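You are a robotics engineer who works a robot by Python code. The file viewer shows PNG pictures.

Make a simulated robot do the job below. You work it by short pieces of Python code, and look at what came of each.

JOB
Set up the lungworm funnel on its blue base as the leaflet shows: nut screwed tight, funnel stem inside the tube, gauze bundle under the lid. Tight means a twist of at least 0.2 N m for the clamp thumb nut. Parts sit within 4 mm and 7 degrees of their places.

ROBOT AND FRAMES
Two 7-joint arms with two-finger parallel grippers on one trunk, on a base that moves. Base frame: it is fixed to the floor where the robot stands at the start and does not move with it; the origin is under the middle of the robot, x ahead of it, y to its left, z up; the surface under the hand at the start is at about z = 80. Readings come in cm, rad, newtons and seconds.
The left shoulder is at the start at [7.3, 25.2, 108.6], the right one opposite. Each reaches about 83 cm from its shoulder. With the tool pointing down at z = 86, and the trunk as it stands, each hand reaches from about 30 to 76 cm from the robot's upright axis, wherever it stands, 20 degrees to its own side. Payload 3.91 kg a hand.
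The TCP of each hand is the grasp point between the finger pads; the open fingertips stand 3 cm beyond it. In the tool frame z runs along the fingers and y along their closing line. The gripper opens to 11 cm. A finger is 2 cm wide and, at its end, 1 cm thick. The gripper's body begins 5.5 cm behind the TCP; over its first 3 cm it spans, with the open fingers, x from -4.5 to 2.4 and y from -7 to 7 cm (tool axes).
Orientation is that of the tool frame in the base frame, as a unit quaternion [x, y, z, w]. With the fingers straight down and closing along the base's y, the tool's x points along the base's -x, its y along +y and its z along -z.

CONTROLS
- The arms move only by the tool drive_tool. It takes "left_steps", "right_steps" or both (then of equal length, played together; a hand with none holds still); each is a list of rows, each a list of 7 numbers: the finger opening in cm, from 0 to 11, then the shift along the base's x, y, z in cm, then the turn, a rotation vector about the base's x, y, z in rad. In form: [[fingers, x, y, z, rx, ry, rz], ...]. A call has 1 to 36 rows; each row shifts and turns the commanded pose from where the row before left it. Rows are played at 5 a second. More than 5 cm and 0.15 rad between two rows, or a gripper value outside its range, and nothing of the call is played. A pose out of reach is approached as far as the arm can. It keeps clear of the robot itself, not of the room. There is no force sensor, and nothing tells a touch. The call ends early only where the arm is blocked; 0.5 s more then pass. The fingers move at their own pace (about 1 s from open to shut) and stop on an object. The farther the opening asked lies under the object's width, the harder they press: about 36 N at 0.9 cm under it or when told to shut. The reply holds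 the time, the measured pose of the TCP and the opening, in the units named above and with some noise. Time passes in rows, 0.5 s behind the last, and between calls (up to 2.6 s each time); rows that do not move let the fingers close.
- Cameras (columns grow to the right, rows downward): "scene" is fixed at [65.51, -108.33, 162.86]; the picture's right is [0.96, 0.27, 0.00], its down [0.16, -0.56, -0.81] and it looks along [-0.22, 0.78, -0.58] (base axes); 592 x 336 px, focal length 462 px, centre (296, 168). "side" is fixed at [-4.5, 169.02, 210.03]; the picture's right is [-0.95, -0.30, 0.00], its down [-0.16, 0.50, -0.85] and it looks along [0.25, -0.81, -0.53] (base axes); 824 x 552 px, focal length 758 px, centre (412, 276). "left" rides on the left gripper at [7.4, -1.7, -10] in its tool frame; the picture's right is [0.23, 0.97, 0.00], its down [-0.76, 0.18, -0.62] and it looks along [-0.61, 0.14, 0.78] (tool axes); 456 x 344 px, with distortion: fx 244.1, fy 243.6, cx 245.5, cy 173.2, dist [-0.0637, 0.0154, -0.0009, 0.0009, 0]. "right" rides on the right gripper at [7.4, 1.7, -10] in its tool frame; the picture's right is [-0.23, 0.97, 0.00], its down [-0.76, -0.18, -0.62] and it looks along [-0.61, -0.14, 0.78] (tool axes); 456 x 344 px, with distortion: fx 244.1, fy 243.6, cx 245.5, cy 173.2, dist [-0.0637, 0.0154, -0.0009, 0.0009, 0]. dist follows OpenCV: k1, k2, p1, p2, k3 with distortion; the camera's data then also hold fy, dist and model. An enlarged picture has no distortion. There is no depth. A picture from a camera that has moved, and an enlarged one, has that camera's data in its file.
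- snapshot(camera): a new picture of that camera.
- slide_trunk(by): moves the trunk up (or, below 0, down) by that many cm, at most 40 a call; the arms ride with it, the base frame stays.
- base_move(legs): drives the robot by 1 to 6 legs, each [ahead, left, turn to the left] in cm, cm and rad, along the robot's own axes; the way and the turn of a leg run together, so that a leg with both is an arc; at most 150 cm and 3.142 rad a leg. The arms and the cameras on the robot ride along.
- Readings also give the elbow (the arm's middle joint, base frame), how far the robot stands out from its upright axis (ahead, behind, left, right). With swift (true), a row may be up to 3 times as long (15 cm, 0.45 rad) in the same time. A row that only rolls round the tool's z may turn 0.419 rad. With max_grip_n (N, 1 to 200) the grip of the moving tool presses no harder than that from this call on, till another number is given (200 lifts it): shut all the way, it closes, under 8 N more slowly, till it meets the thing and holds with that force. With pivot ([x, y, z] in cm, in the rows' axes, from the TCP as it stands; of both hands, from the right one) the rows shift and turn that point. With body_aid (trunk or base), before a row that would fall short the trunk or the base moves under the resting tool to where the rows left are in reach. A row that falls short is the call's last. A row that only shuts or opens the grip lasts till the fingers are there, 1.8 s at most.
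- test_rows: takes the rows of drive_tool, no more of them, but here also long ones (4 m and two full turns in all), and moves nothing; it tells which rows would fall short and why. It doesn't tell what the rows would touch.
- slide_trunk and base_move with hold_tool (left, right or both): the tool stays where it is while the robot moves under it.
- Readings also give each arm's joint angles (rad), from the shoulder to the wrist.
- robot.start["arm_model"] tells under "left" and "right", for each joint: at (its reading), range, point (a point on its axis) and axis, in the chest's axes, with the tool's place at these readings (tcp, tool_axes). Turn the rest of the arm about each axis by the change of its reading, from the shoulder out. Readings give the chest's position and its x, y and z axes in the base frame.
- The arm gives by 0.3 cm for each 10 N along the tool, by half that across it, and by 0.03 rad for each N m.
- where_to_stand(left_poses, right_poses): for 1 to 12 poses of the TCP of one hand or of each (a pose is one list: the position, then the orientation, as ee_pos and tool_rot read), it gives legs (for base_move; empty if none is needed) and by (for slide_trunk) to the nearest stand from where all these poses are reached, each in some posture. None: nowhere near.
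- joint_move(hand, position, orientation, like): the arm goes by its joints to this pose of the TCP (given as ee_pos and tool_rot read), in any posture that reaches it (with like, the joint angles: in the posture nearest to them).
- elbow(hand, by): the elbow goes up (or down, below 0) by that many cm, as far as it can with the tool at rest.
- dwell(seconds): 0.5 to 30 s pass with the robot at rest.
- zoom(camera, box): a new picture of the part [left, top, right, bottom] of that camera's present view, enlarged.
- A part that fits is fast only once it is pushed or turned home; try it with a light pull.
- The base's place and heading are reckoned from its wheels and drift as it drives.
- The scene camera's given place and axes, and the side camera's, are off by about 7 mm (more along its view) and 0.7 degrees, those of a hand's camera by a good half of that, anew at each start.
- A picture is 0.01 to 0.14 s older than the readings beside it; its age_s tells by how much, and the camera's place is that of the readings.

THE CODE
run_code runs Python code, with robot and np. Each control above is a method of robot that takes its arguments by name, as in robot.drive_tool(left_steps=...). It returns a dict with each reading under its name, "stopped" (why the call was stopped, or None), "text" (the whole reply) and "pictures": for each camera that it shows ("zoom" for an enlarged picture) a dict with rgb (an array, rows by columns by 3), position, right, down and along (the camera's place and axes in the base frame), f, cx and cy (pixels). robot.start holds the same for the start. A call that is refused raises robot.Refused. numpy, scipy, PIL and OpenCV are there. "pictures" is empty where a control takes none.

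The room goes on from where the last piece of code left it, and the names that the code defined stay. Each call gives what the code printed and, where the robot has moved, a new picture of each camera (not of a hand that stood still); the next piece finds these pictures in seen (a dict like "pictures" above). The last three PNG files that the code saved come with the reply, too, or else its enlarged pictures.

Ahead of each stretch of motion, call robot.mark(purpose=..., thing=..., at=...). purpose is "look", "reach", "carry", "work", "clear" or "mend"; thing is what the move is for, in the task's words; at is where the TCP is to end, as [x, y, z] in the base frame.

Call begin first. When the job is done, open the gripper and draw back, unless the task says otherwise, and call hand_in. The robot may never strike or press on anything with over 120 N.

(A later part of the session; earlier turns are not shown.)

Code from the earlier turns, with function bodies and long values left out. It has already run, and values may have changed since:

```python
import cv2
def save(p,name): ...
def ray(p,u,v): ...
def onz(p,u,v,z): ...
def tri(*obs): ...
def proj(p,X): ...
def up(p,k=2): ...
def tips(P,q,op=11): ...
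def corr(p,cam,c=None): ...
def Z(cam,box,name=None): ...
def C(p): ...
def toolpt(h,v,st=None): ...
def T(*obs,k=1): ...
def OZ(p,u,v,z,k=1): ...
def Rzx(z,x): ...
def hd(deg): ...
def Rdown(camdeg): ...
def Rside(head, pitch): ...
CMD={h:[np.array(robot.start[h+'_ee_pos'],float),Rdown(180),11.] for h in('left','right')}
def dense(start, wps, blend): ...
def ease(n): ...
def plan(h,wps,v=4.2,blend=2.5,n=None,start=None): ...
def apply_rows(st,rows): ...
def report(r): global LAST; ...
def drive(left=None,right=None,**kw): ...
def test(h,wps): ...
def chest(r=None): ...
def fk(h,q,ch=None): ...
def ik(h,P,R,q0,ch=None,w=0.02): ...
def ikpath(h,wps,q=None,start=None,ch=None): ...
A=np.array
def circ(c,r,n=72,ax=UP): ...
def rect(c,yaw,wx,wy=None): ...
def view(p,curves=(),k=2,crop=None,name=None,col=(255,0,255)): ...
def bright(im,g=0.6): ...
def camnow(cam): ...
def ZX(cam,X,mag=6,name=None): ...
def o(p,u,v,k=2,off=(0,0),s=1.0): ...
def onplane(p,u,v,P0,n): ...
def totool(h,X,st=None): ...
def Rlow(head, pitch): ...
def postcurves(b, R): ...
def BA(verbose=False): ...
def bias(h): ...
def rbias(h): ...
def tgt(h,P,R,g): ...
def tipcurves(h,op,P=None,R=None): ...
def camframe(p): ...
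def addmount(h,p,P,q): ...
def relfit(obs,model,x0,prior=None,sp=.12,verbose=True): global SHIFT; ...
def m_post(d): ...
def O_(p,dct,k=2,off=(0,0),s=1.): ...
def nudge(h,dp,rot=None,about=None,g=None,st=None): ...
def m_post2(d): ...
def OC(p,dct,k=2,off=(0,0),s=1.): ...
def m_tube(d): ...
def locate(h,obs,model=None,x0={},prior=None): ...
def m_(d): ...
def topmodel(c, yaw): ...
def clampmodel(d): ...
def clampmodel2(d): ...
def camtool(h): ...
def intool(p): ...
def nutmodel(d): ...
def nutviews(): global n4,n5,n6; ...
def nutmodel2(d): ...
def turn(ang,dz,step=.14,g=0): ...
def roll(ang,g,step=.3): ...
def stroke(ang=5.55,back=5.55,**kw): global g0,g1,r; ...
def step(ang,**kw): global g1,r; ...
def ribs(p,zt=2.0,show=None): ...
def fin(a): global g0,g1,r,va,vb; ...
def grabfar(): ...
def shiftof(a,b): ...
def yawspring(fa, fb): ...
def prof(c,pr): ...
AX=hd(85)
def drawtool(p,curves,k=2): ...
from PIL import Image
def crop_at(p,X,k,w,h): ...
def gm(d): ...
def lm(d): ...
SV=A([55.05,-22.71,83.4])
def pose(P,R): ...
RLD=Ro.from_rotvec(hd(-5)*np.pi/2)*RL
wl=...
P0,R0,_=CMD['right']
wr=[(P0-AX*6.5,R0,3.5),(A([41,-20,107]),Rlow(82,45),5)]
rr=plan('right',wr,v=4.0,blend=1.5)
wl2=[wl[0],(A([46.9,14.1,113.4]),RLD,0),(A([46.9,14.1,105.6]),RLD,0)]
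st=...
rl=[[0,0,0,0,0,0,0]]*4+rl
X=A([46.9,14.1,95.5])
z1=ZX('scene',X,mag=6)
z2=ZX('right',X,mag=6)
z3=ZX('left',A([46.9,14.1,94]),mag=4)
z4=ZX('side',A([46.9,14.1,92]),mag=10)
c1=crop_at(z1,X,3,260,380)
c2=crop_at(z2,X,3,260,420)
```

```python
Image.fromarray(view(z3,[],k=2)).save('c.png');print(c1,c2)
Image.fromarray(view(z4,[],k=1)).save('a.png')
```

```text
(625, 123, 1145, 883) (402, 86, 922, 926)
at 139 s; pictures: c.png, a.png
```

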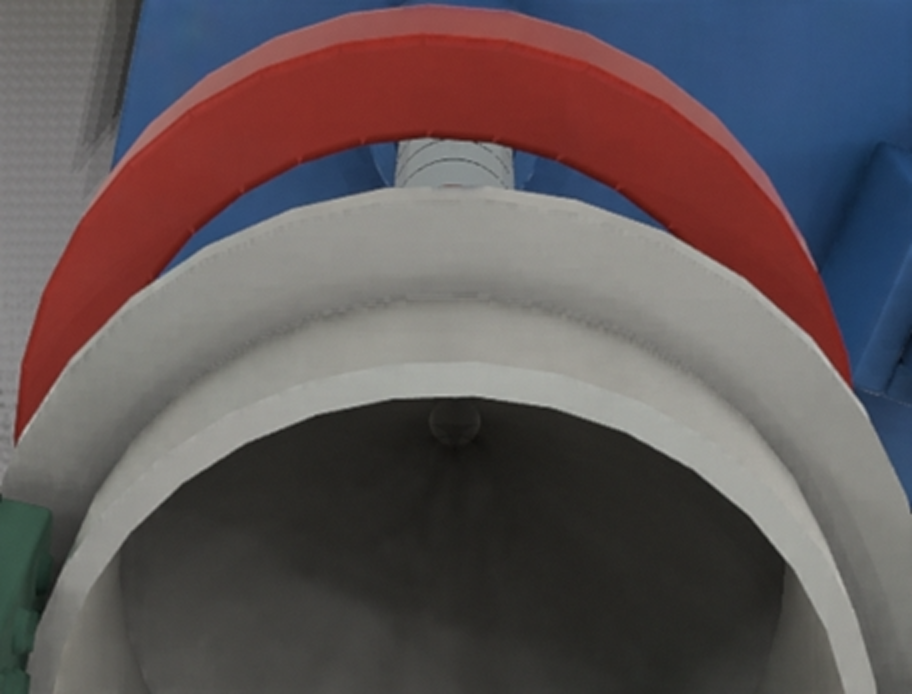

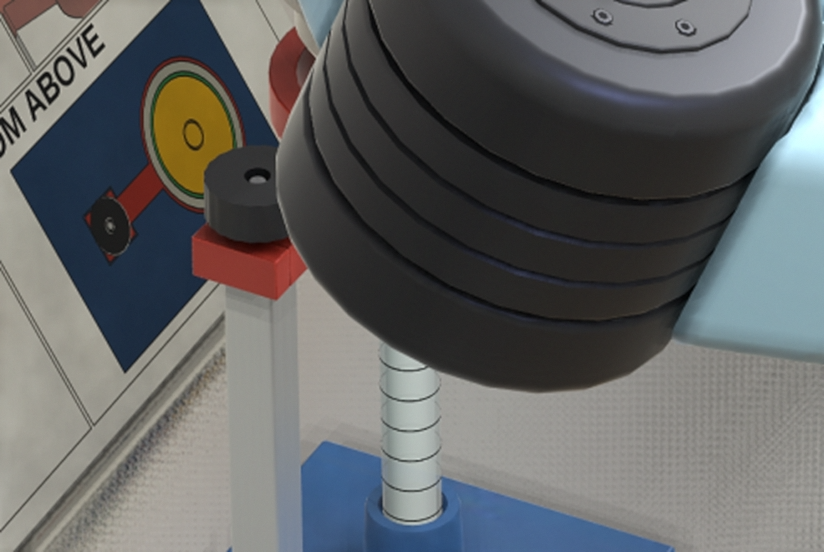

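```python
ob=OC(z1,{'tube':[(196,596),(294,598),(245,574),(245,619)],'tip':[(229,548),(262,551),(245,557)],'ring':[(37,228),(486,240),(260,338)],'ringi':[(80,228),(441,238),(260,316)],'flT':[(62,36),(492,44),(280,125)],'col':[(97,128),(452,135),(275,205)]},k=3,off=c1[:2],s=.5)
ob+=OC(z2,{'tube':[(153,97),(297,68),(222,56),(229,110)],'tip':[(219,166),(272,157),(245,154)],'ringi':[(84,735),(150,759)]},k=3,off=c2[:2],s=.7)
ob+=OC(z3,{'ring':[(430,36),(20,400),(835,320)],'ringi':[(440,138),(243,191),(620,189),(160,272),(672,230)],'flT':[(455,186),(130,298),(790,325),(15,455)],'rim':[(455,362),(200,440),(700,445)],'thr':[(455,424)],'tubeax':[(455,165)]},k=2,s=1.2)
def fm(d):
    dn=A([d['tx'],d['ty'],-1]);dn/=np.linalg.norm(dn);rim=A([d['fx'],d['fy'],d['fz']])
    f=lambda h,r: circ(rim+dn*h,r,n=144,ax=dn)
    U=A([d['ux'],d['uy'],91.4])
    return dict(tube=circ(U,.81),tubeax=A([U-[0,0,8],U]),tip=f(d['L'],d['rt']),flT=f(1.28,3.48),col=f(3.2,2.89),rim=f(0,2.88),thr=A([rim+dn*7.0]),
      ring=circ([d['rx'],d['ry'],98.56],3.7,n=144),ringi=circ([d['rx'],d['ry'],98.56],2.95,n=144))
F=relfit(ob,fm,dict(fx=46.9,fy=14.1,fz=103.6,tx=0,ty=0,ux=46.9,uy=14.1,rx=46.9,ry=14.1,L=11.1,rt=.3),prior=dict(tx=.02,ty=.02,L=.15,ux=.2,uy=.2))
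tip=A([F['fx']+F['tx']*F['L'],F['fy']+F['ty']*F['L'],F['fz']-F['L']]);print('tip',tip.round(2),'tip-tube',(tip[:2]-[F['ux'],F['uy']]).round(2),'collar-ring',(A([F['fx']+F['tx']*2.5-F['rx'],F['fy']+F['ty']*2.5-F['ry']])).round(2))
M=fm(F)
view(z3,[v+SHIFT['left'] for v in M.values()],k=2,name='a.png');view(z1,[v+SHIFT['scene'] for v in M.values()],k=3,crop=c1,name='b.png');
```

```text
{'fx': (46.754, 0.067), 'fy': (14.124, 0.085), 'fz': (103.554, 0.024), 'tx': (0.009, 0.002), 'ty': (0.01, 0.003), 'ux': (46.914, 0.067), 'uy': (14.229, 0.084), 'rx': (46.762, 0.067), 'ry': (13.996, 0.085), 'L': (11.18, 0.038), 'rt': (0.297, 0.018)}
cam shifts {'left': [0.28, -0.03, -0.21], 'right': [-0.25, 0.16, 0.1], 'scene': [-0.02, -0.08, -0.13]}
[('sc', 'tube', [-0.6]), ('sc', 'tube', [-0.3]), ('sc', 'tube', [-0.1]), ('sc', 'tube', [1.1]), ('sc', 'tip', [-0.2]), ('sc', 'tip', [-0.2]), ('sc', 'tip', [0.1]), ('sc', 'ring', [-0.0]), ('sc', 'ring', [0.1]), ('sc', 'ring', [-0.7]), ('sc', 'ringi', [-0.8]), ('sc', 'ringi', [-0.1]), ('sc', 'ringi', [-0.7]), ('sc', 'flT', [1.5]), ('sc', 'flT', [0.5]), ('sc', 'flT', [1.3]), ('sc', 'col', [-0.8]), ('sc', 'col', [1.2]), ('sc', 'col', [-1.9]), ('ri', 'tube', [-0.7]), ('ri', 'tube', [-0.3]), ('ri', 'tube', [-0.1]), ('ri', 'tube', [-0.8]), ('ri', 'tip', [0.3]), ('ri', 'tip', [0.3]), ('ri', 'tip', [-0.0]), ('ri', 'ringi', [0.6]), ('ri', 'ringi', [0.4]), ('le', 'ring', [3.2]), ('le', 'ring', [2.5]), ('le', 'ring', [1.3]), ('le', 'ringi', [0.8]), ('le', 'ringi', [-1.2]), ('le', 'ringi', [-1.0]), ('le', 'ringi', [-0.7]), ('le', 'ringi', [-1.1]), ('le', 'flT', [5.0]), ('le', 'flT', [3.2]), ('le', 'flT', [0.7]), ('le', 'flT', [-1.6]), ('le', 'rim', [0.2]), ('le', 'rim', [-4.0]), ('le', 'rim', [-3.3]), ('le', 'thr', [0.6, 0.1]), ('le', 'tubeax', [-2.0])]
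tip [46.86 14.23 92.37] tip-tube [-0.06  0.  ] collar-ring [0.01 0.15]
at 139 s; pictures: a.png, b.png
```

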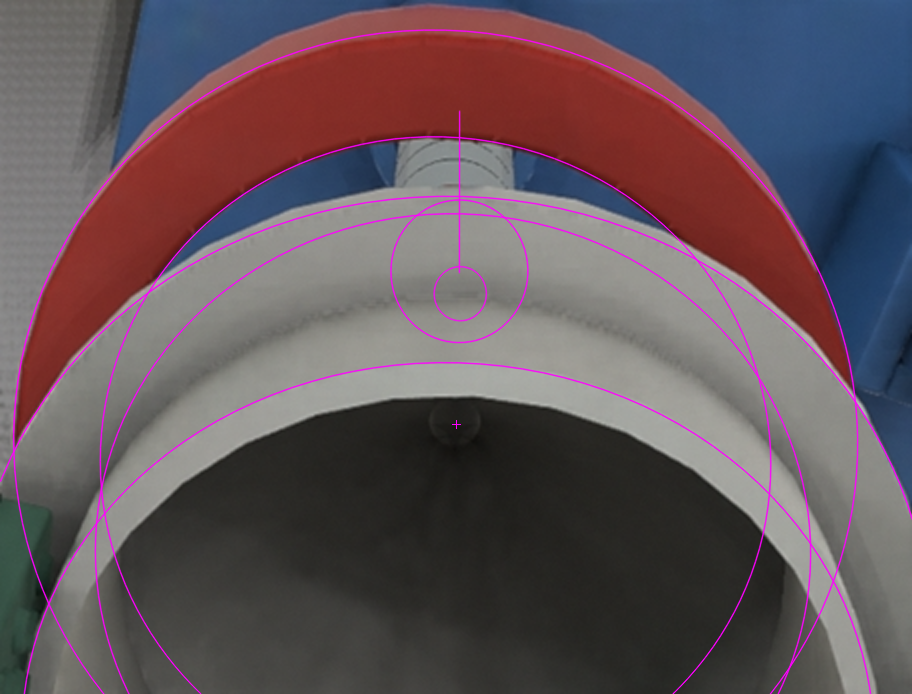

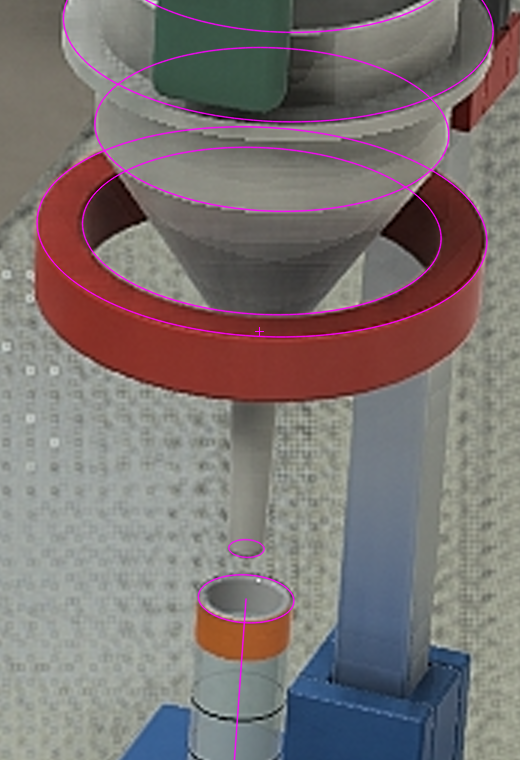

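```python
robot.mark(purpose='carry',thing='funnel',at=[46.9,14.0,102.3])
rows=[[0,0.01,-.06,-.5,0,0,0],[0,0.01,-.07,-.7,0,0,0],[0,0,0,-.6,0,0,0],[0,0,0,-.5,0,0,0],[0,0,0,-.4,0,0,0],[0,0,0,-.3,0,0,0],[0,0,0,-.2,0,0,0],[0,0,0,-.1,0,0,0]]
r=drive(left=rows)
X=A([46.9,14.1,96.5])
z1=ZX('scene',X,mag=6);z2=ZX('right',A([46.9,14.1,97]),mag=5)
c1=crop_at(z1,X,3,300,420)
Image.fromarray(view(z1,[],k=3,crop=c1)).save('a.png');Image.fromarray(view(z2,[],k=2)[::-1,::-1]).save('b.png')
```

```text
left [ 47.01  14.06 102.24] err [ 0.09  0.09 -0.06] [-0.    -0.002 -0.003] open 5.72 q [2.416, 0.62, -1.548, 1.859, -1.278, 1.688, -1.972] elb [34.71, 42.1, 116.52]
right [ 41.03 -19.78 106.92] err [ 0.03  0.22 -0.08] [0.003 0.002 0.001] open 4.97 q [1.892, 1.178, -0.883, 2.176, 2.091, -1.283, -0.387] elb [22.38, -55.05, 106.6]
t 141.2 stopped None chest [5.66, 0.01, 109.14]
at 141 s; pictures: scene, left, side, a.png, b.png
```

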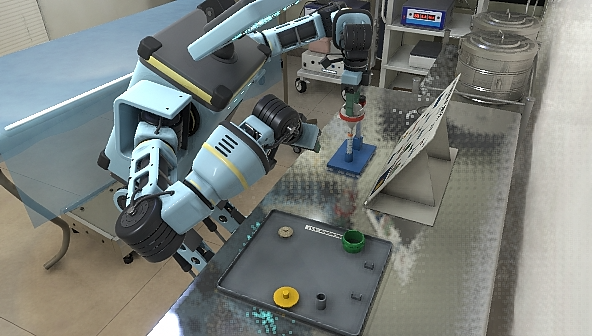

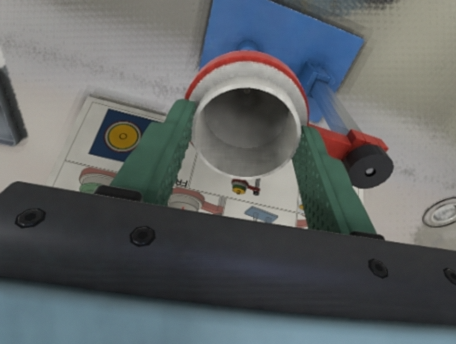

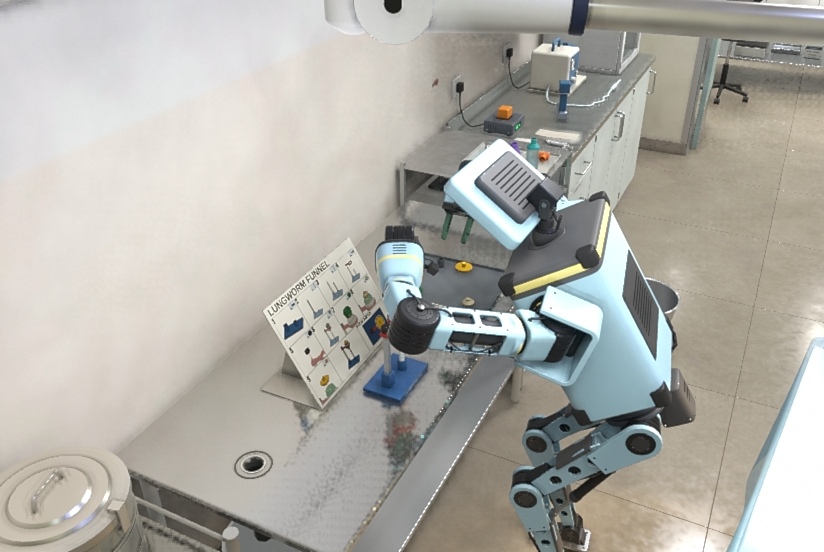

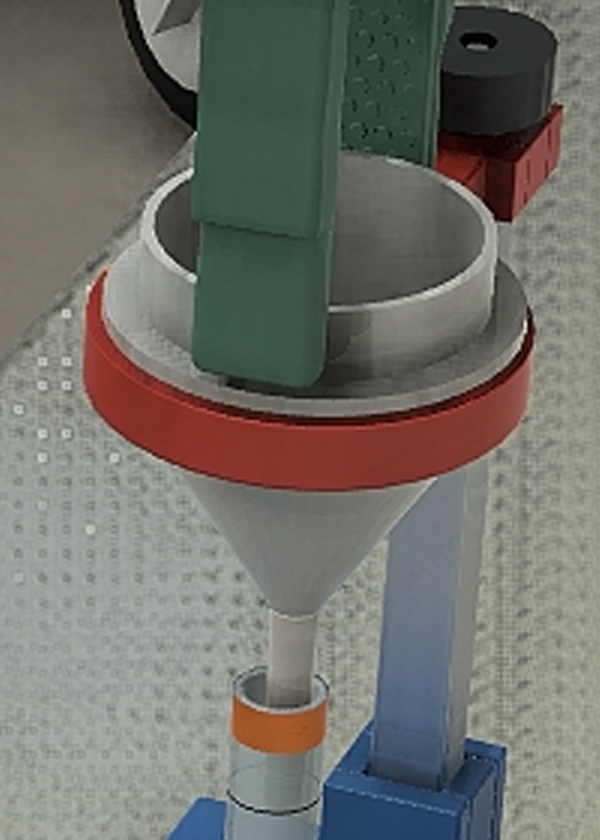

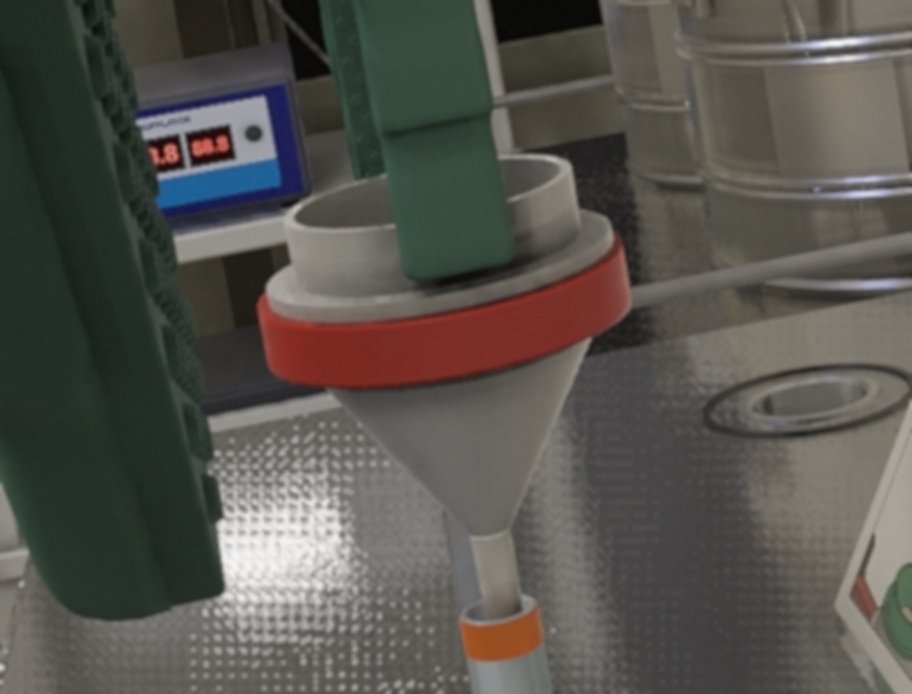

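```python
RS=Rlow(80,83);zt=RS.apply([0,0,1.])
def tcp_for(tip,R): return A(tip,float)-3*R.apply([0,0,1.])
PL=CMD['left'][0]
wl=[(PL+[0,0,4.0],RLD,7.2),(A([35,29,107]),Rlow(5,66),7.2)]
wr=[(tcp_for(SV+[-1,0,8],RS),RS,7.2),(tcp_for(SV+[0,0,1.8],RS),RS,7.2)]
test('left',wl);test('right',wr)
robot.mark(purpose='clear',thing='funnel',at=[35,29,107])
drive(left=[[0,0,0,-.1,0,0,0],[7.2,0,0,0,0,0,0]])
rl=plan('left',wl,v=3.6,blend=1.5);rr=plan('right',wr,v=4.0,blend=3)
robot.mark(purpose='reach',thing='sieve',at=list(map(float,wr[-1][0].round(1))))
r=drive(left=rl,right=rr)
```

```text
every row is in reach
every row is in reach
left [ 46.96  14.07 102.01] err [ 0.04  0.1  -0.19] [-0.    -0.002 -0.003] open 7.22 q [2.412, 0.621, -1.55, 1.861, -1.281, 1.686, -1.972] elb [34.91, 41.99, 116.6]
right [ 41.04 -19.77 106.92] err [ 0.04  0.23 -0.08] [0.003 0.002 0.001] open 4.97 q [1.892, 1.178, -0.883, 2.176, 2.091, -1.283, -0.387] elb [22.38, -55.05, 106.6]
t 141.9 stopped None chest [5.66, 0.02, 109.14]
left [ 34.93  28.76 107.07] err [-0.07 -0.24  0.07] [-0.    -0.005  0.001] open 7.22 q [2.648, 1.271, -1.412, 2.508, -1.346, 1.731, -1.81] elb [17.73, 55.91, 114.99]
right [ 55.17 -22.88  88.06] err [ 0.18  0.19 -0.12] [ 0.001 -0.002  0.003] open 7.16 q [1.899, 0.778, -1.306, 1.676, 1.492, -1.592, -0.527] elb [32.44, -46.59, 103.43]
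t 144.4 stopped None chest [5.75, -0.06, 109.12]
at 144 s; pictures: scene, right, left, side
```

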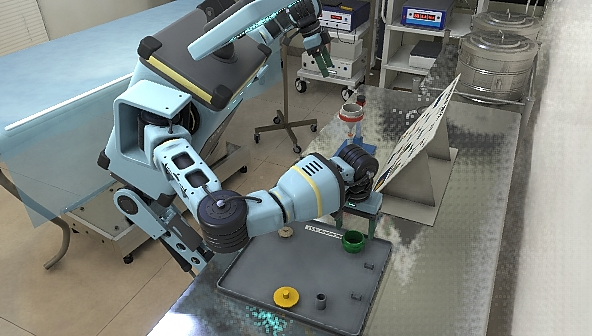

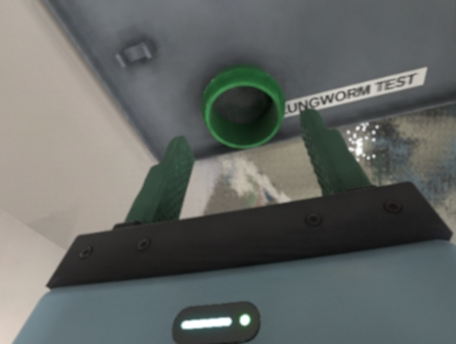

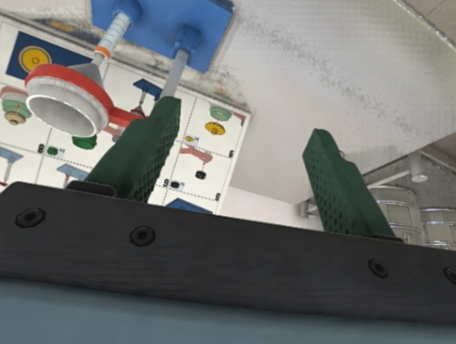

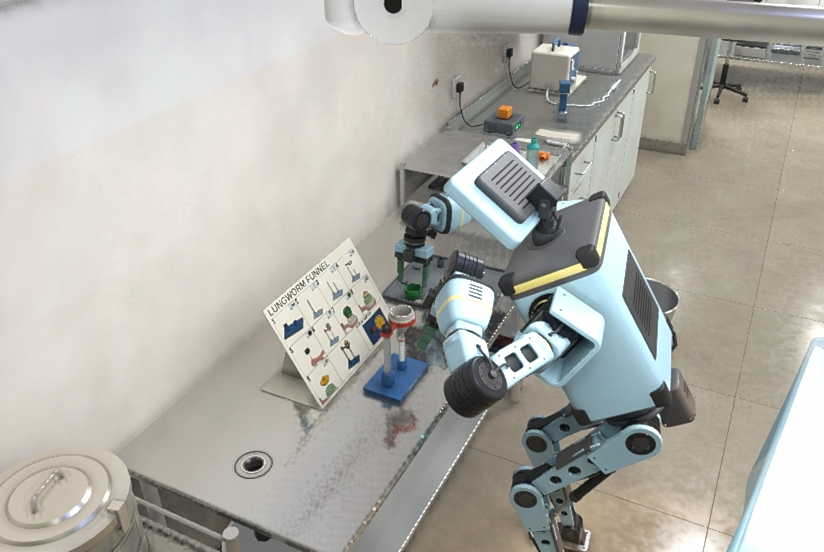

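```python
zf=ZX('left',A([46.9,14.1,96]),mag=3);zf2=ZX('side',A([47.2,16,95]),mag=8);zf3=ZX('scene',A([46.9,14.1,96.5]),mag=6)
def hcat(*ims,H=640): return np.hstack([cv2.resize(np.ascontiguousarray(i),(int(i.shape[1]*H/i.shape[0]),H),interpolation=cv2.INTER_CUBIC) for i in ims])
Image.fromarray(hcat(view(zf,[],k=2)[::-1,::-1],view(zf2,[],k=1)[:,230:600],view(zf3,[],k=2)[:,400:790])).save('a.png')
z1=ZX('right',SV,mag=2.5);z2=ZX('scene',SV+[0,0,1],mag=6);z3=ZX('side',SV+[0,0,1],mag=10)
SP=[(83.4,2.58),(83.4,2.35),(82.35,2.98),(80.3,2.55)]
cv=prof(SV,SP)+tipcurves('right',7.16)
view(z1,cv,k=2,name='b.png')
Image.fromarray(hcat(view(z2,cv,k=3,crop=crop_at(z2,SV+[0,0,1],3,340,300)),view(z3,cv,k=2,crop=crop_at(z3,SV+[0,0,1],2,380,340)))).save('c.png')
```

```text
at 144 s; pictures: a.png, b.png, c.png
```

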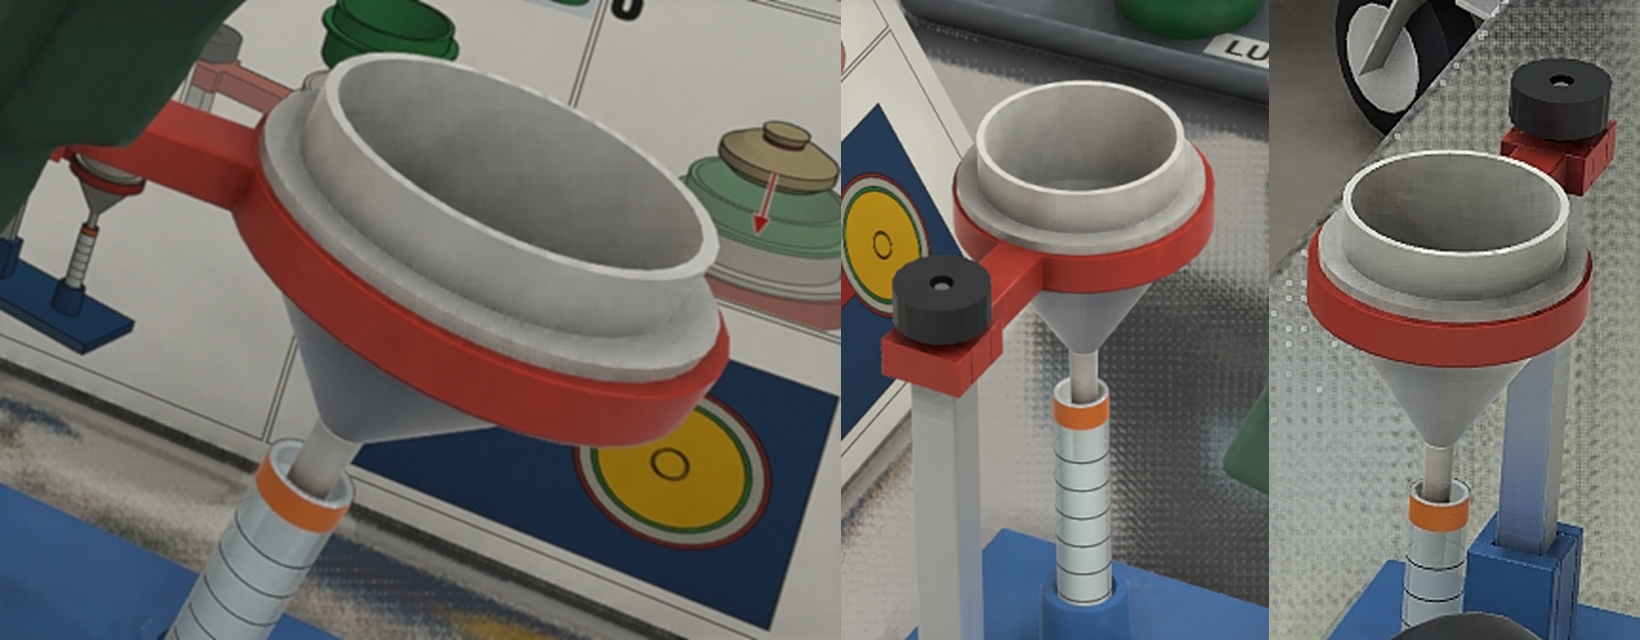

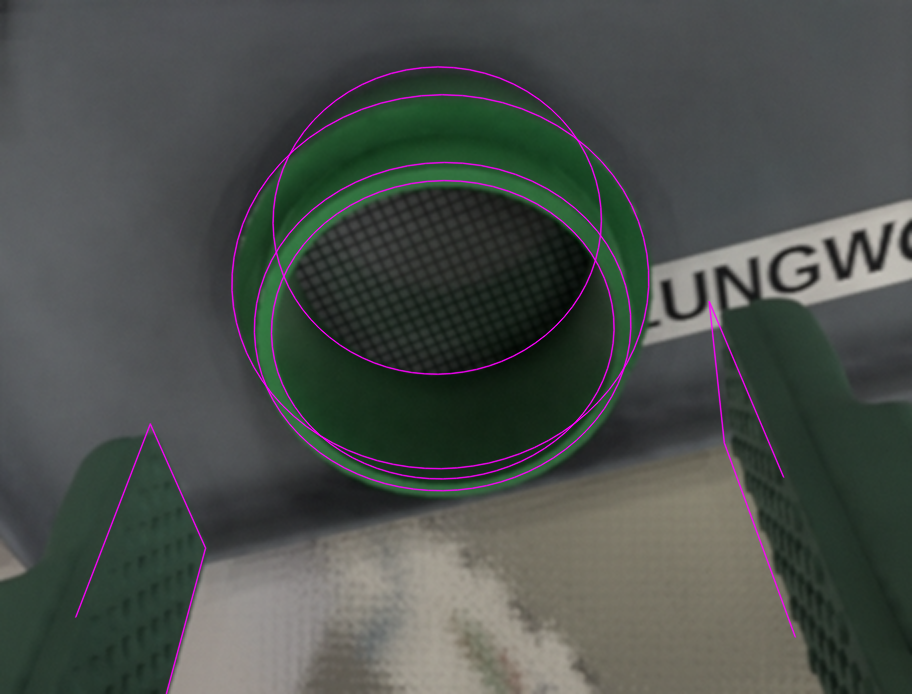

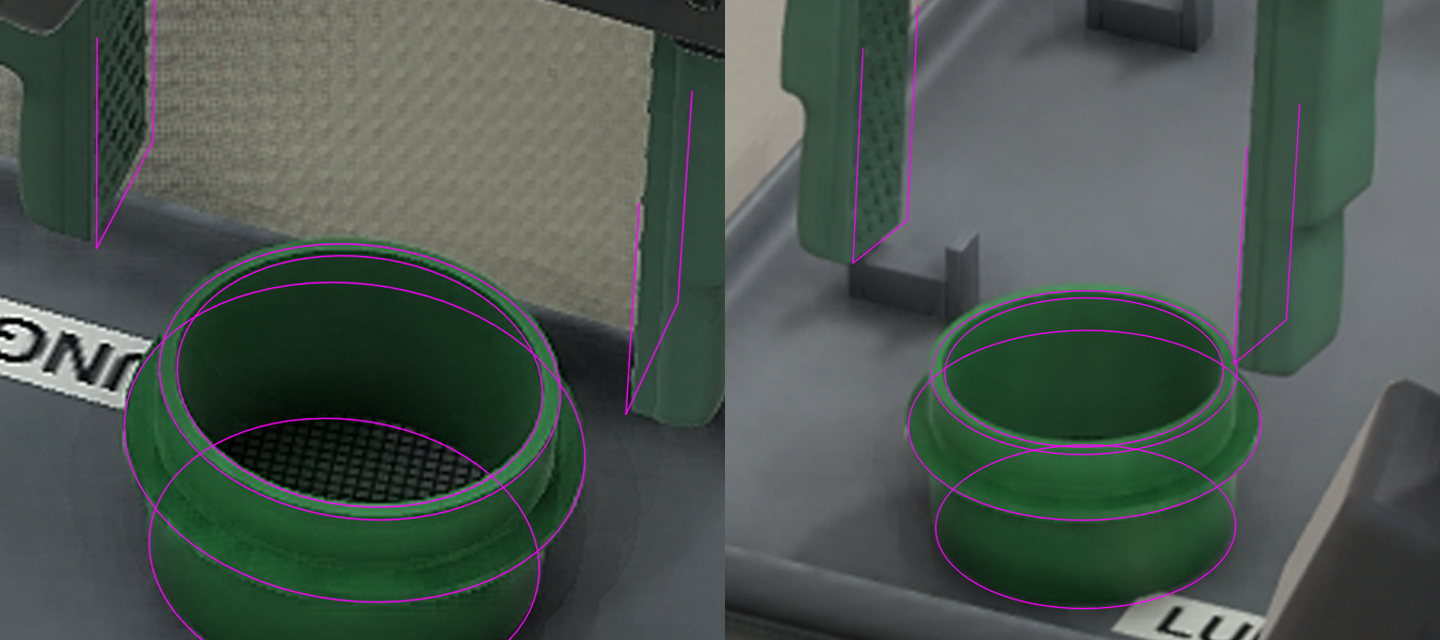

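```python
robot.mark(purpose='reach',thing='sieve',at=[55.0,-23.07,85.65])
rows=plan('right',[nudge('right',[-.15,-.17,-2.42],g=6.2)],v=1.2)
r=drive(right=rows+[[6.2,0,0,0,0,0,0]])
r=drive(right=[[0,0,0,0,0,0,0]],max_grip_n=18)
z1=ZX('right',SV,mag=2.5);z2=ZX('scene',SV+[0,0,0],mag=6);z3=ZX('side',SV+[0,0,0],mag=10)
cv=prof(SV,SP)+tipcurves('right',5.16)
view(z1,cv,k=2,name='b.png')
Image.fromarray(hcat(view(z2,[],k=3,crop=crop_at(z2,SV+[0,0,0],3,340,300)),view(z3,[],k=2,crop=crop_at(z3,SV+[0,0,0],2,380,340)))).save('c.png')
```

```text
left [ 34.95  28.76 107.03] err [-0.05 -0.24  0.03] [-0.002 -0.001 -0.002] open 7.22 q [2.646, 1.271, -1.412, 2.506, -1.346, 1.733, -1.81] elb [18.11, 55.95, 115.03]
right [ 54.87 -23.2   85.76] err [0.03 0.04 0.  ] [-0.002 -0.002  0.003] open 6.18 q [1.857, 0.789, -1.316, 1.679, 1.461, -1.553, -0.538] elb [32.44, -46.71, 102.53]
t 145.5 stopped None chest [5.76, -0.05, 109.12]
left [ 34.95  28.76 107.03] err [-0.05 -0.24  0.03] [-0.002 -0.001 -0.002] open 7.22 q [2.646, 1.271, -1.412, 2.506, -1.346, 1.733, -1.81] elb [18.11, 55.95, 115.03]
right [ 54.87 -23.2   85.76] err [0.03 0.04 0.  ] [-0.    -0.001  0.   ] open 5.13 q [1.855, 0.789, -1.314, 1.679, 1.459, -1.553, -0.534] elb [32.44, -46.71, 102.53]
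t 146.6 stopped None chest [5.76, -0.05, 109.12]
at 147 s; pictures: scene, right, side, b.png, c.png
```

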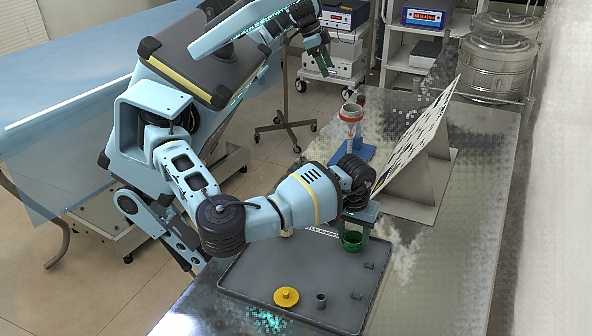

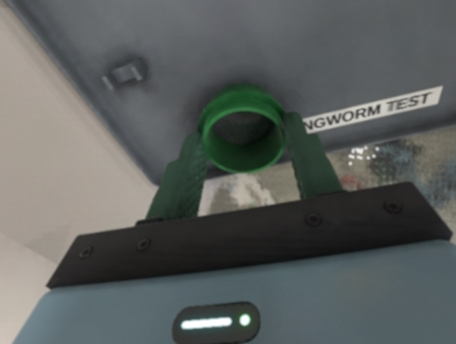

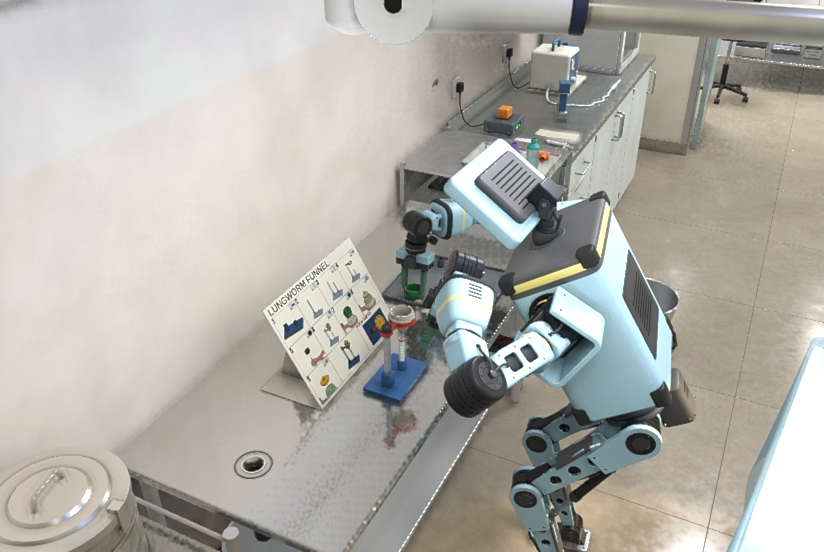

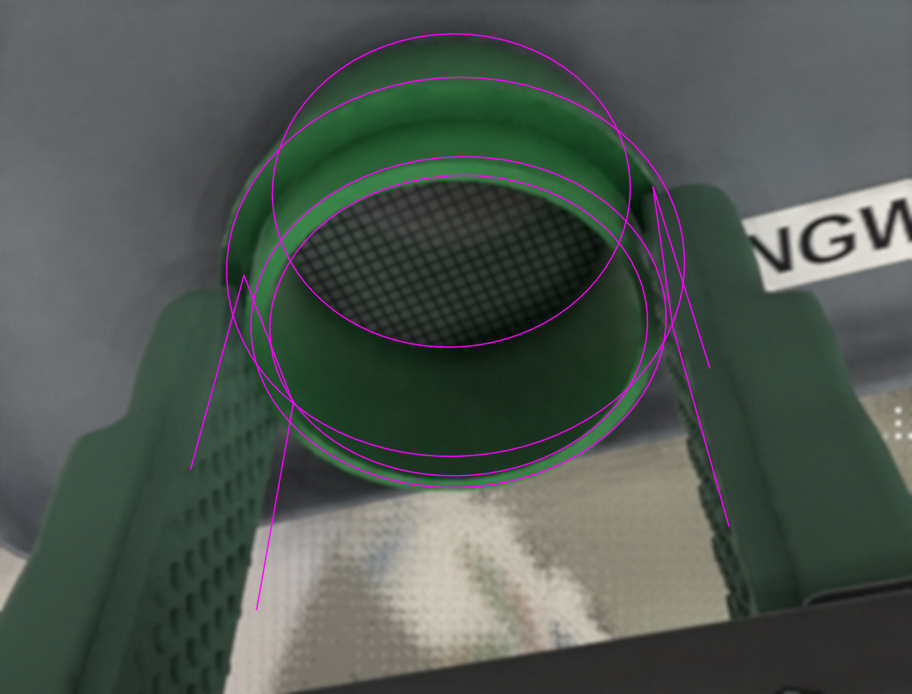

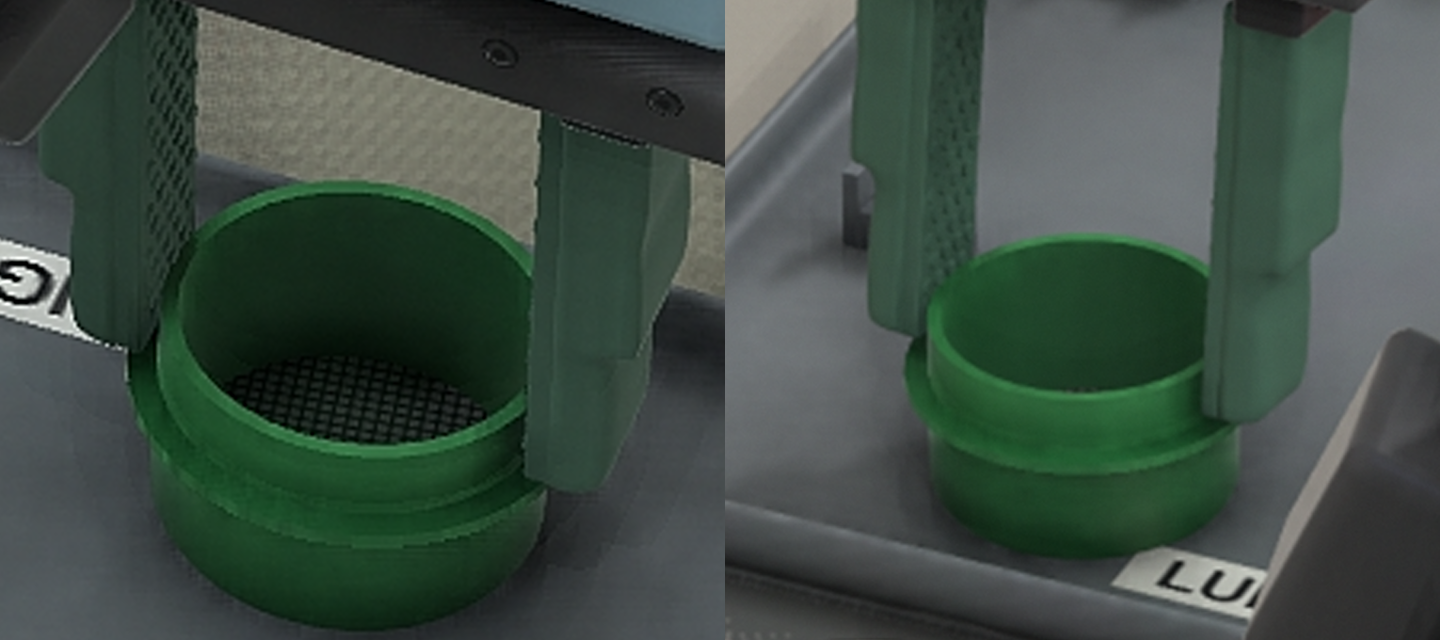

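```python
P0=CMD['right'][0]
wr=[(P0+[0,0,7],RS,0),(A([48,-3,107.8]),RS,0),(A([46.8,13.5,107.6]),RS,0),(A([46.8,13.5,106.4]),RS,0)]
test('right',wr)
rr=plan('right',wr,v=4.0,blend=3)
st=CMD['right'];out=[]
for r_ in rr: st=apply_rows(st,[r_]);out.append(st[0].round(1).tolist())
print(out)
print(robot.test_rows(right_steps=rr)['text'])
```

```text
every row is in reach
[[54.8, -23.2, 86.7], [54.8, -23.2, 88.7], [54.8, -23.0, 91.5], [54.1, -21.1, 94.4], [53.1, -18.1, 96.6], [52.1, -15.0, 98.9], [51.0, -12.0, 101.1], [50.0, -9.0, 103.4], [49.0, -5.9, 105.6], [48.1, -2.7, 107.4], [47.7, 1.0, 107.8], [47.4, 4.9, 107.7], [47.1, 8.8, 107.7], [46.9, 11.6, 107.5], [46.8, 13.3, 107.2], [46.8, 13.5, 106.4]]
every row is in reach
at 147 s; pictures: scene, side
```

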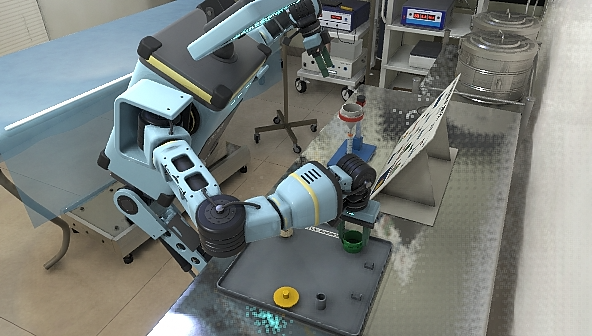

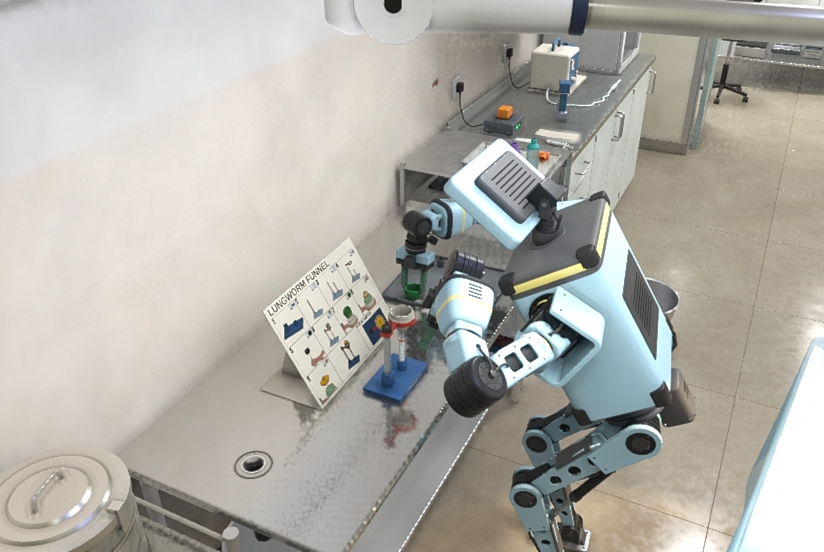

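```python
robot.mark(purpose='carry',thing='sieve',at=[46.8,13.5,106.4])
r=drive(right=rr)
X=A([46.9,14.05,101.5])
z1=ZX('right',X,mag=2.5);z2=ZX('scene',X,mag=6);z3=ZX('side',X,mag=10);z4=ZX('left',X,mag=4)
c2=crop_at(z2,X,3,300,330);c3=crop_at(z3,X,2,300,330);print(c2,c3)
view(z1,[],k=2,name='a.png');view(z4,[],k=2,name='b.png')
Image.fromarray(np.hstack([view(z2,[],k=3,crop=c2),view(z3,[],k=2,crop=c3)])).save('c.png')
```

```text
left [ 34.95  28.75 107.04] err [-0.05 -0.25  0.04] [-0.002 -0.001 -0.002] open 7.22 q [2.662, 1.269, -1.424, 2.505, -1.342, 1.731, -1.81] elb [17.97, 56.03, 115.35]
right [ 46.86  13.64 106.29] err [ 0.06  0.14 -0.11] [-0.    -0.003 -0.   ] open 5.12 q [2.379, -0.147, -1.363, 1.208, 1.759, -1.693, 0.009] elb [38.74, -17.52, 117.37]
t 150.3 stopped None chest [5.71, -0.04, 109.07]
(590, 174, 1190, 834) (529, 219, 1129, 879)
at 150 s; pictures: scene, right, side, a.png, b.png, c.png
```

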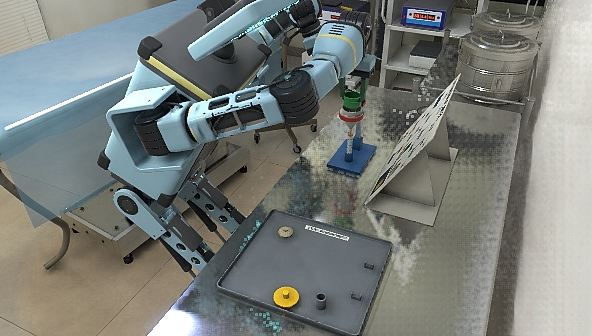

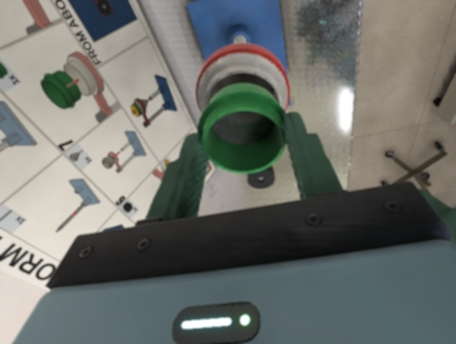

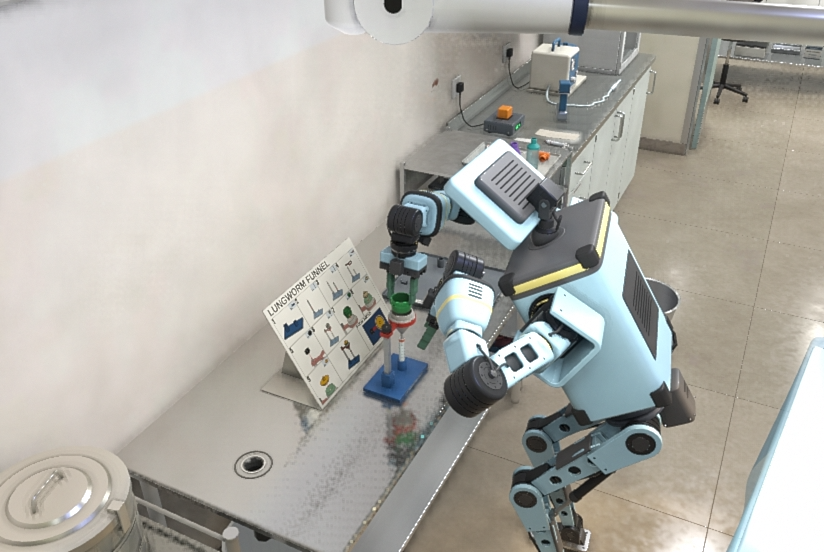

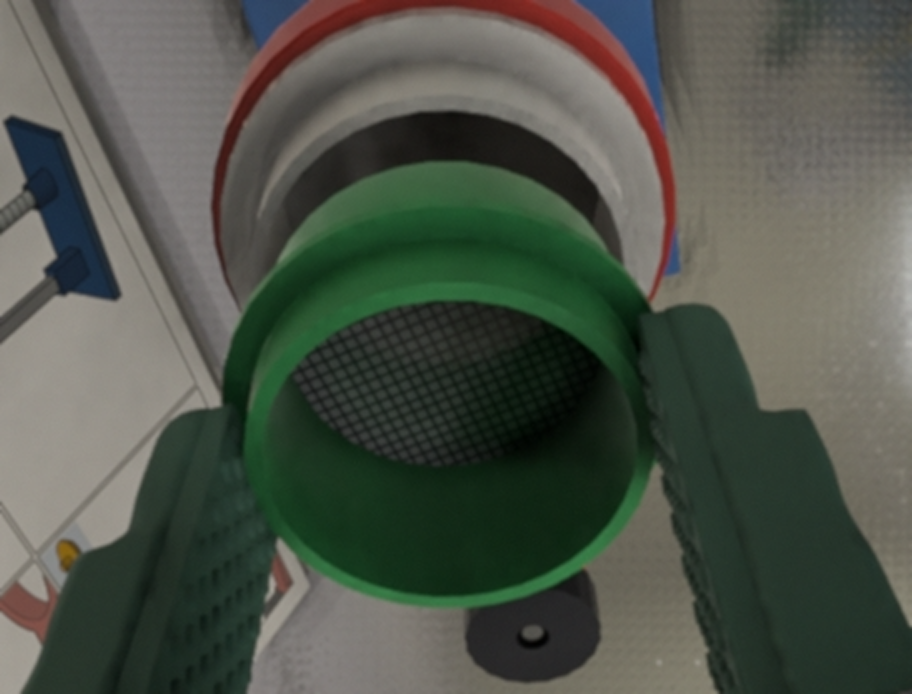

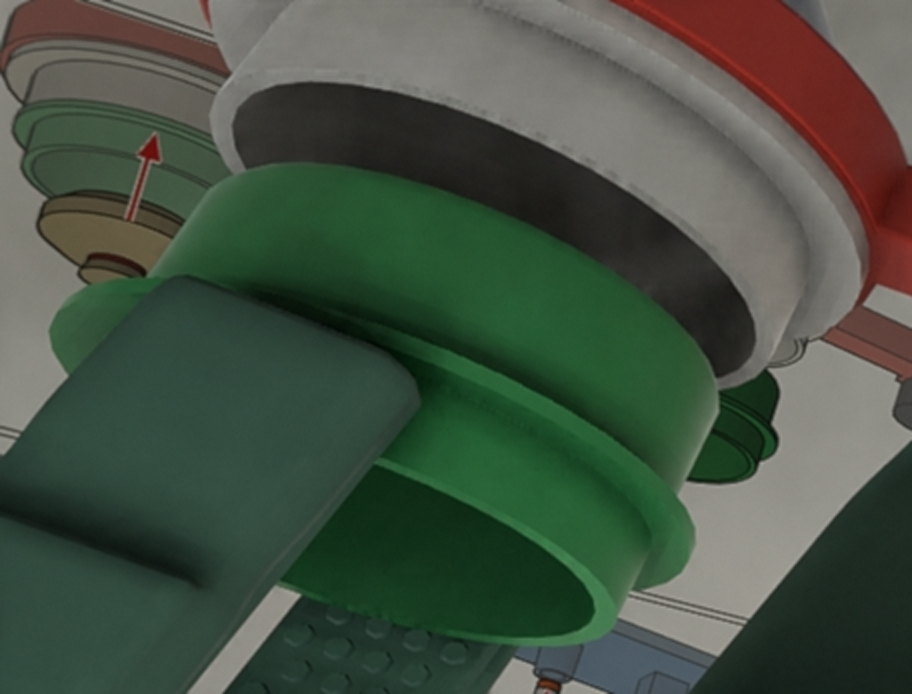

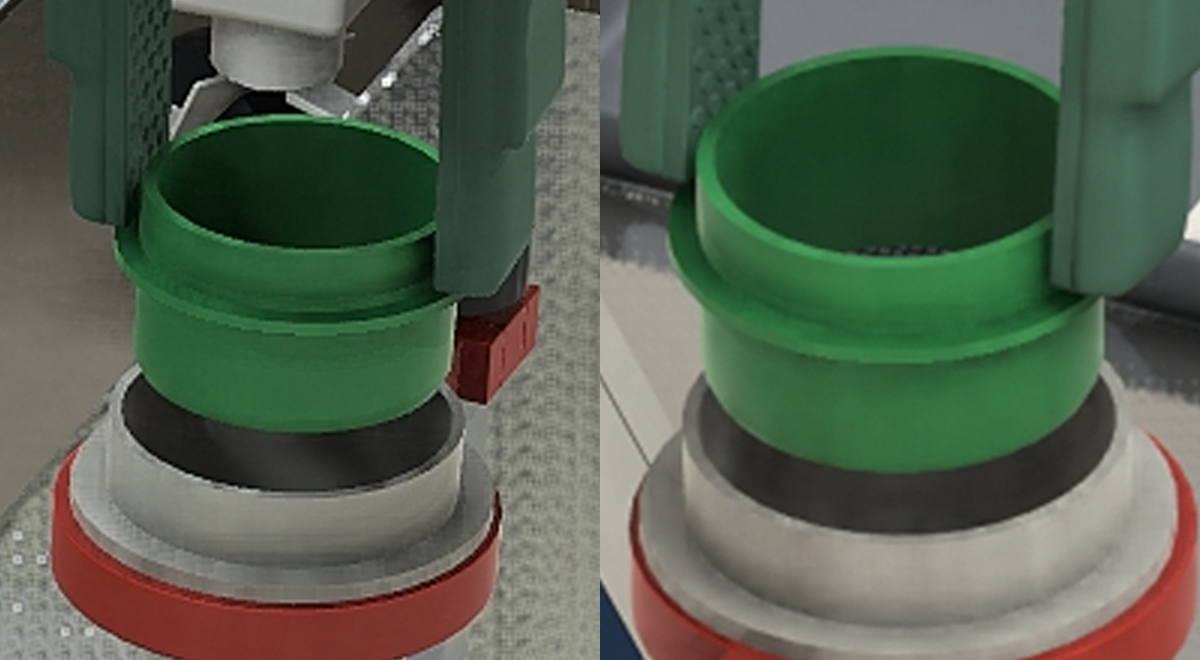

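```python
ob=OC(z1,{'sto':[(245,445),(657,440),(450,281),(452,607)],'sti':[(265,440),(637,440),(450,301),(452,592)],'sb':[(445,161),(320,203),(560,197)],'fi':[(443,111),(310,163),(580,167)],'fo':[(443,95),(259,215),(622,205)]},k=2,s=1.)
ob+=OC(z4,{'fi':[(232,128),(300,82),(500,119),(755,345),(650,215)],'fo':[(212,125)],'sb':[(300,163),(500,213),(650,305)],'sti':[(594,608),(500,510),(520,637)],'sto':[(615,610),(530,646)]},k=2,s=1.)
ob+=OC(z2,{'fi':[(122,405),(448,425),(285,489)],'fo':[(107,405),(465,425)],'sb':[(290,432),(135,345),(452,365)],'sto':[(141,178),(300,114),(300,249)],'sti':[(158,180),(300,121),(300,243)]},k=3,off=c2[:2],s=.6)
ob+=OC(z3,{'fi':[(698,425),(1116,410),(900,534)],'fo':[(682,425),(1133,410)],'sb':[(900,472),(706,365),(1104,350)],'sto':[(696,165),(900,46),(900,265)],'sti':[(714,165),(900,55),(900,256)]},k=2,off=(c3[0]-600,c3[1]),s=.9)
def sm(d):
    Fc=A([d['fx'],d['fy'],100.2]);S=Fc+[d['dx'],d['dy'],d['dz']];u=A([d['tx'],d['ty'],1]);u/=np.linalg.norm(u)
    return dict(fi=circ(Fc,d['rfi'],n=144),fo=circ(Fc,2.88,n=144),sb=circ(S,d['rb'],n=144,ax=u),sto=circ(S+u*d['H'],d['ro'],n=144,ax=u),sti=circ(S+u*d['H'],d['ri'],n=144,ax=u))
F=relfit(ob,sm,dict(fx=46.9,fy=14.05,dx=0,dy=0,dz=.6,tx=0,ty=0,H=3.1,rfi=2.65,rb=2.58,ro=2.58,ri=2.35),prior=dict(tx=.02,ty=.02))
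```

```text
{'fx': (46.873, 0.063), 'fy': (14.027, 0.076), 'dx': (0.034, 0.014), 'dy': (0.062, 0.018), 'dz': (0.974, 0.02), 'tx': (-0.006, 0.004), 'ty': (0.006, 0.003), 'H': (3.111, 0.018), 'rfi': (2.691, 0.009), 'rb': (2.56, 0.012), 'ro': (2.583, 0.01), 'ri': (2.348, 0.01)}
cam shifts {'left': [0.15, -0.0, -0.09], 'right': [0.0, 0.11, -0.25], 'scene': [-0.11, -0.15, -0.09], 'side': [-0.05, 0.04, -0.01]}
[('ri', 'sto', [-0.2]), ('ri', 'sto', [-0.4]), ('ri', 'sto', [-0.5]), ('ri', 'sto', [0.1]), ('ri', 'sti', [-0.1]), ('ri', 'sti', [0.2]), ('ri', 'sti', [0.2]), ('ri', 'sti', [1.7]), ('ri', 'sb', [1.6]), ('ri', 'sb', [0.2]), ('ri', 'sb', [0.9]), ('ri', 'fi', [0.2]), ('ri', 'fi', [0.1]), ('ri', 'fi', [-0.2]), ('ri', 'fo', [-0.7]), ('ri', 'fo', [0.1]), ('ri', 'fo', [-0.5]), ('le', 'fi', [0.4]), ('le', 'fi', [-0.9]), ('le', 'fi', [-2.9]), ('le', 'fi', [-0.9]), ('le', 'fi', [4.2]), ('le', 'fo', [0.9]), ('le', 'sb', [0.2]), ('le', 'sb', [-0.3]), ('le', 'sb', [2.2]), ('le', 'sti', [0.0]), ('le', 'sti', [-3.2]), ('le', 'sti', [-0.7]), ('le', 'sto', [1.0]), ('le', 'sto', [-0.8]), ('sc', 'fi', [0.3]), ('sc', 'fi', [0.7]), ('sc', 'fi', [-0.4]), ('sc', 'fo', [-0.9]), ('sc', 'fo', [-1.0]), ('sc', 'sb', [-1.5]), ('sc', 'sb', [-0.2]), ('sc', 'sb', [-0.8]), ('sc', 'sto', [-0.7]), ('sc', 'sto', [-0.2]), ('sc', 'sto', [0.9]), ('sc', 'sti', [0.1]), ('sc', 'sti', [0.2]), ('sc', 'sti', [0.8]), ('si', 'fi', [-0.7]), ('si', 'fi', [-0.1]), ('si', 'fi', [0.5]), ('si', 'fo', [-1.4]), ('si', 'fo', [-1.2]), ('si', 'sb', [-1.2]), ('si', 'sb', [1.0]), ('si', 'sb', [-1.5]), ('si', 'sto', [-0.8]), ('si', 'sto', [0.9]), ('si', 'sto', [1.4]), ('si', 'sti', [-1.0]), ('si', 'sti', [0.5]), ('si', 'sti', [0.7])]
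at 150 s; pictures: none, as the robot has not moved
```

```python
robot.mark(purpose='carry',thing='sieve',at=[46.8,13.45,103.6])
r=drive(right=[[0,-.03,-.06,-.5,0,0,0],[0,0,0,-.5,0,0,0],[0,0,0,-.4,0,0,0]])
def four(X,mr=2.5,ml=4):
    global z1,z2,z3,z4,c2,c3
    z1=ZX('right',X,mag=mr);z2=ZX('scene',X,mag=6);z3=ZX('side',X,mag=10);z4=ZX('left',X,mag=ml)
    c2=crop_at(z2,X,3,300,330);c3=crop_at(z3,X,2,300,330);print(c2,c3)
    view(z1,[],k=2,name='a.png');view(z4,[],k=2,name='b.png')
    Image.fromarray(np.hstack([view(z2,[],k=3,crop=c2),view(z3,[],k=2,crop=c3)])).save('c.png')
four(A([46.9,14.05,100.5]))
```

```text
left [ 34.95  28.77 107.03] err [-0.05 -0.23  0.03] [-0.002 -0.001  0.   ] open 7.22 q [2.662, 1.271, -1.424, 2.505, -1.342, 1.731, -1.81] elb [17.92, 56.07, 115.16]
right [ 46.93  13.39 105.  ] err [ 0.16 -0.05  0.  ] [-0.    -0.001  0.   ] open 5.12 q [2.354, -0.136, -1.375, 1.234, 1.742, -1.677, 0.016] elb [38.83, -17.98, 116.4]
t 151.1 stopped None chest [5.71, -0.03, 109.07]
(586, 175, 1186, 835) (520, 223, 1120, 883)
at 151 s; pictures: scene, right, side, a.png, b.png, c.png
```

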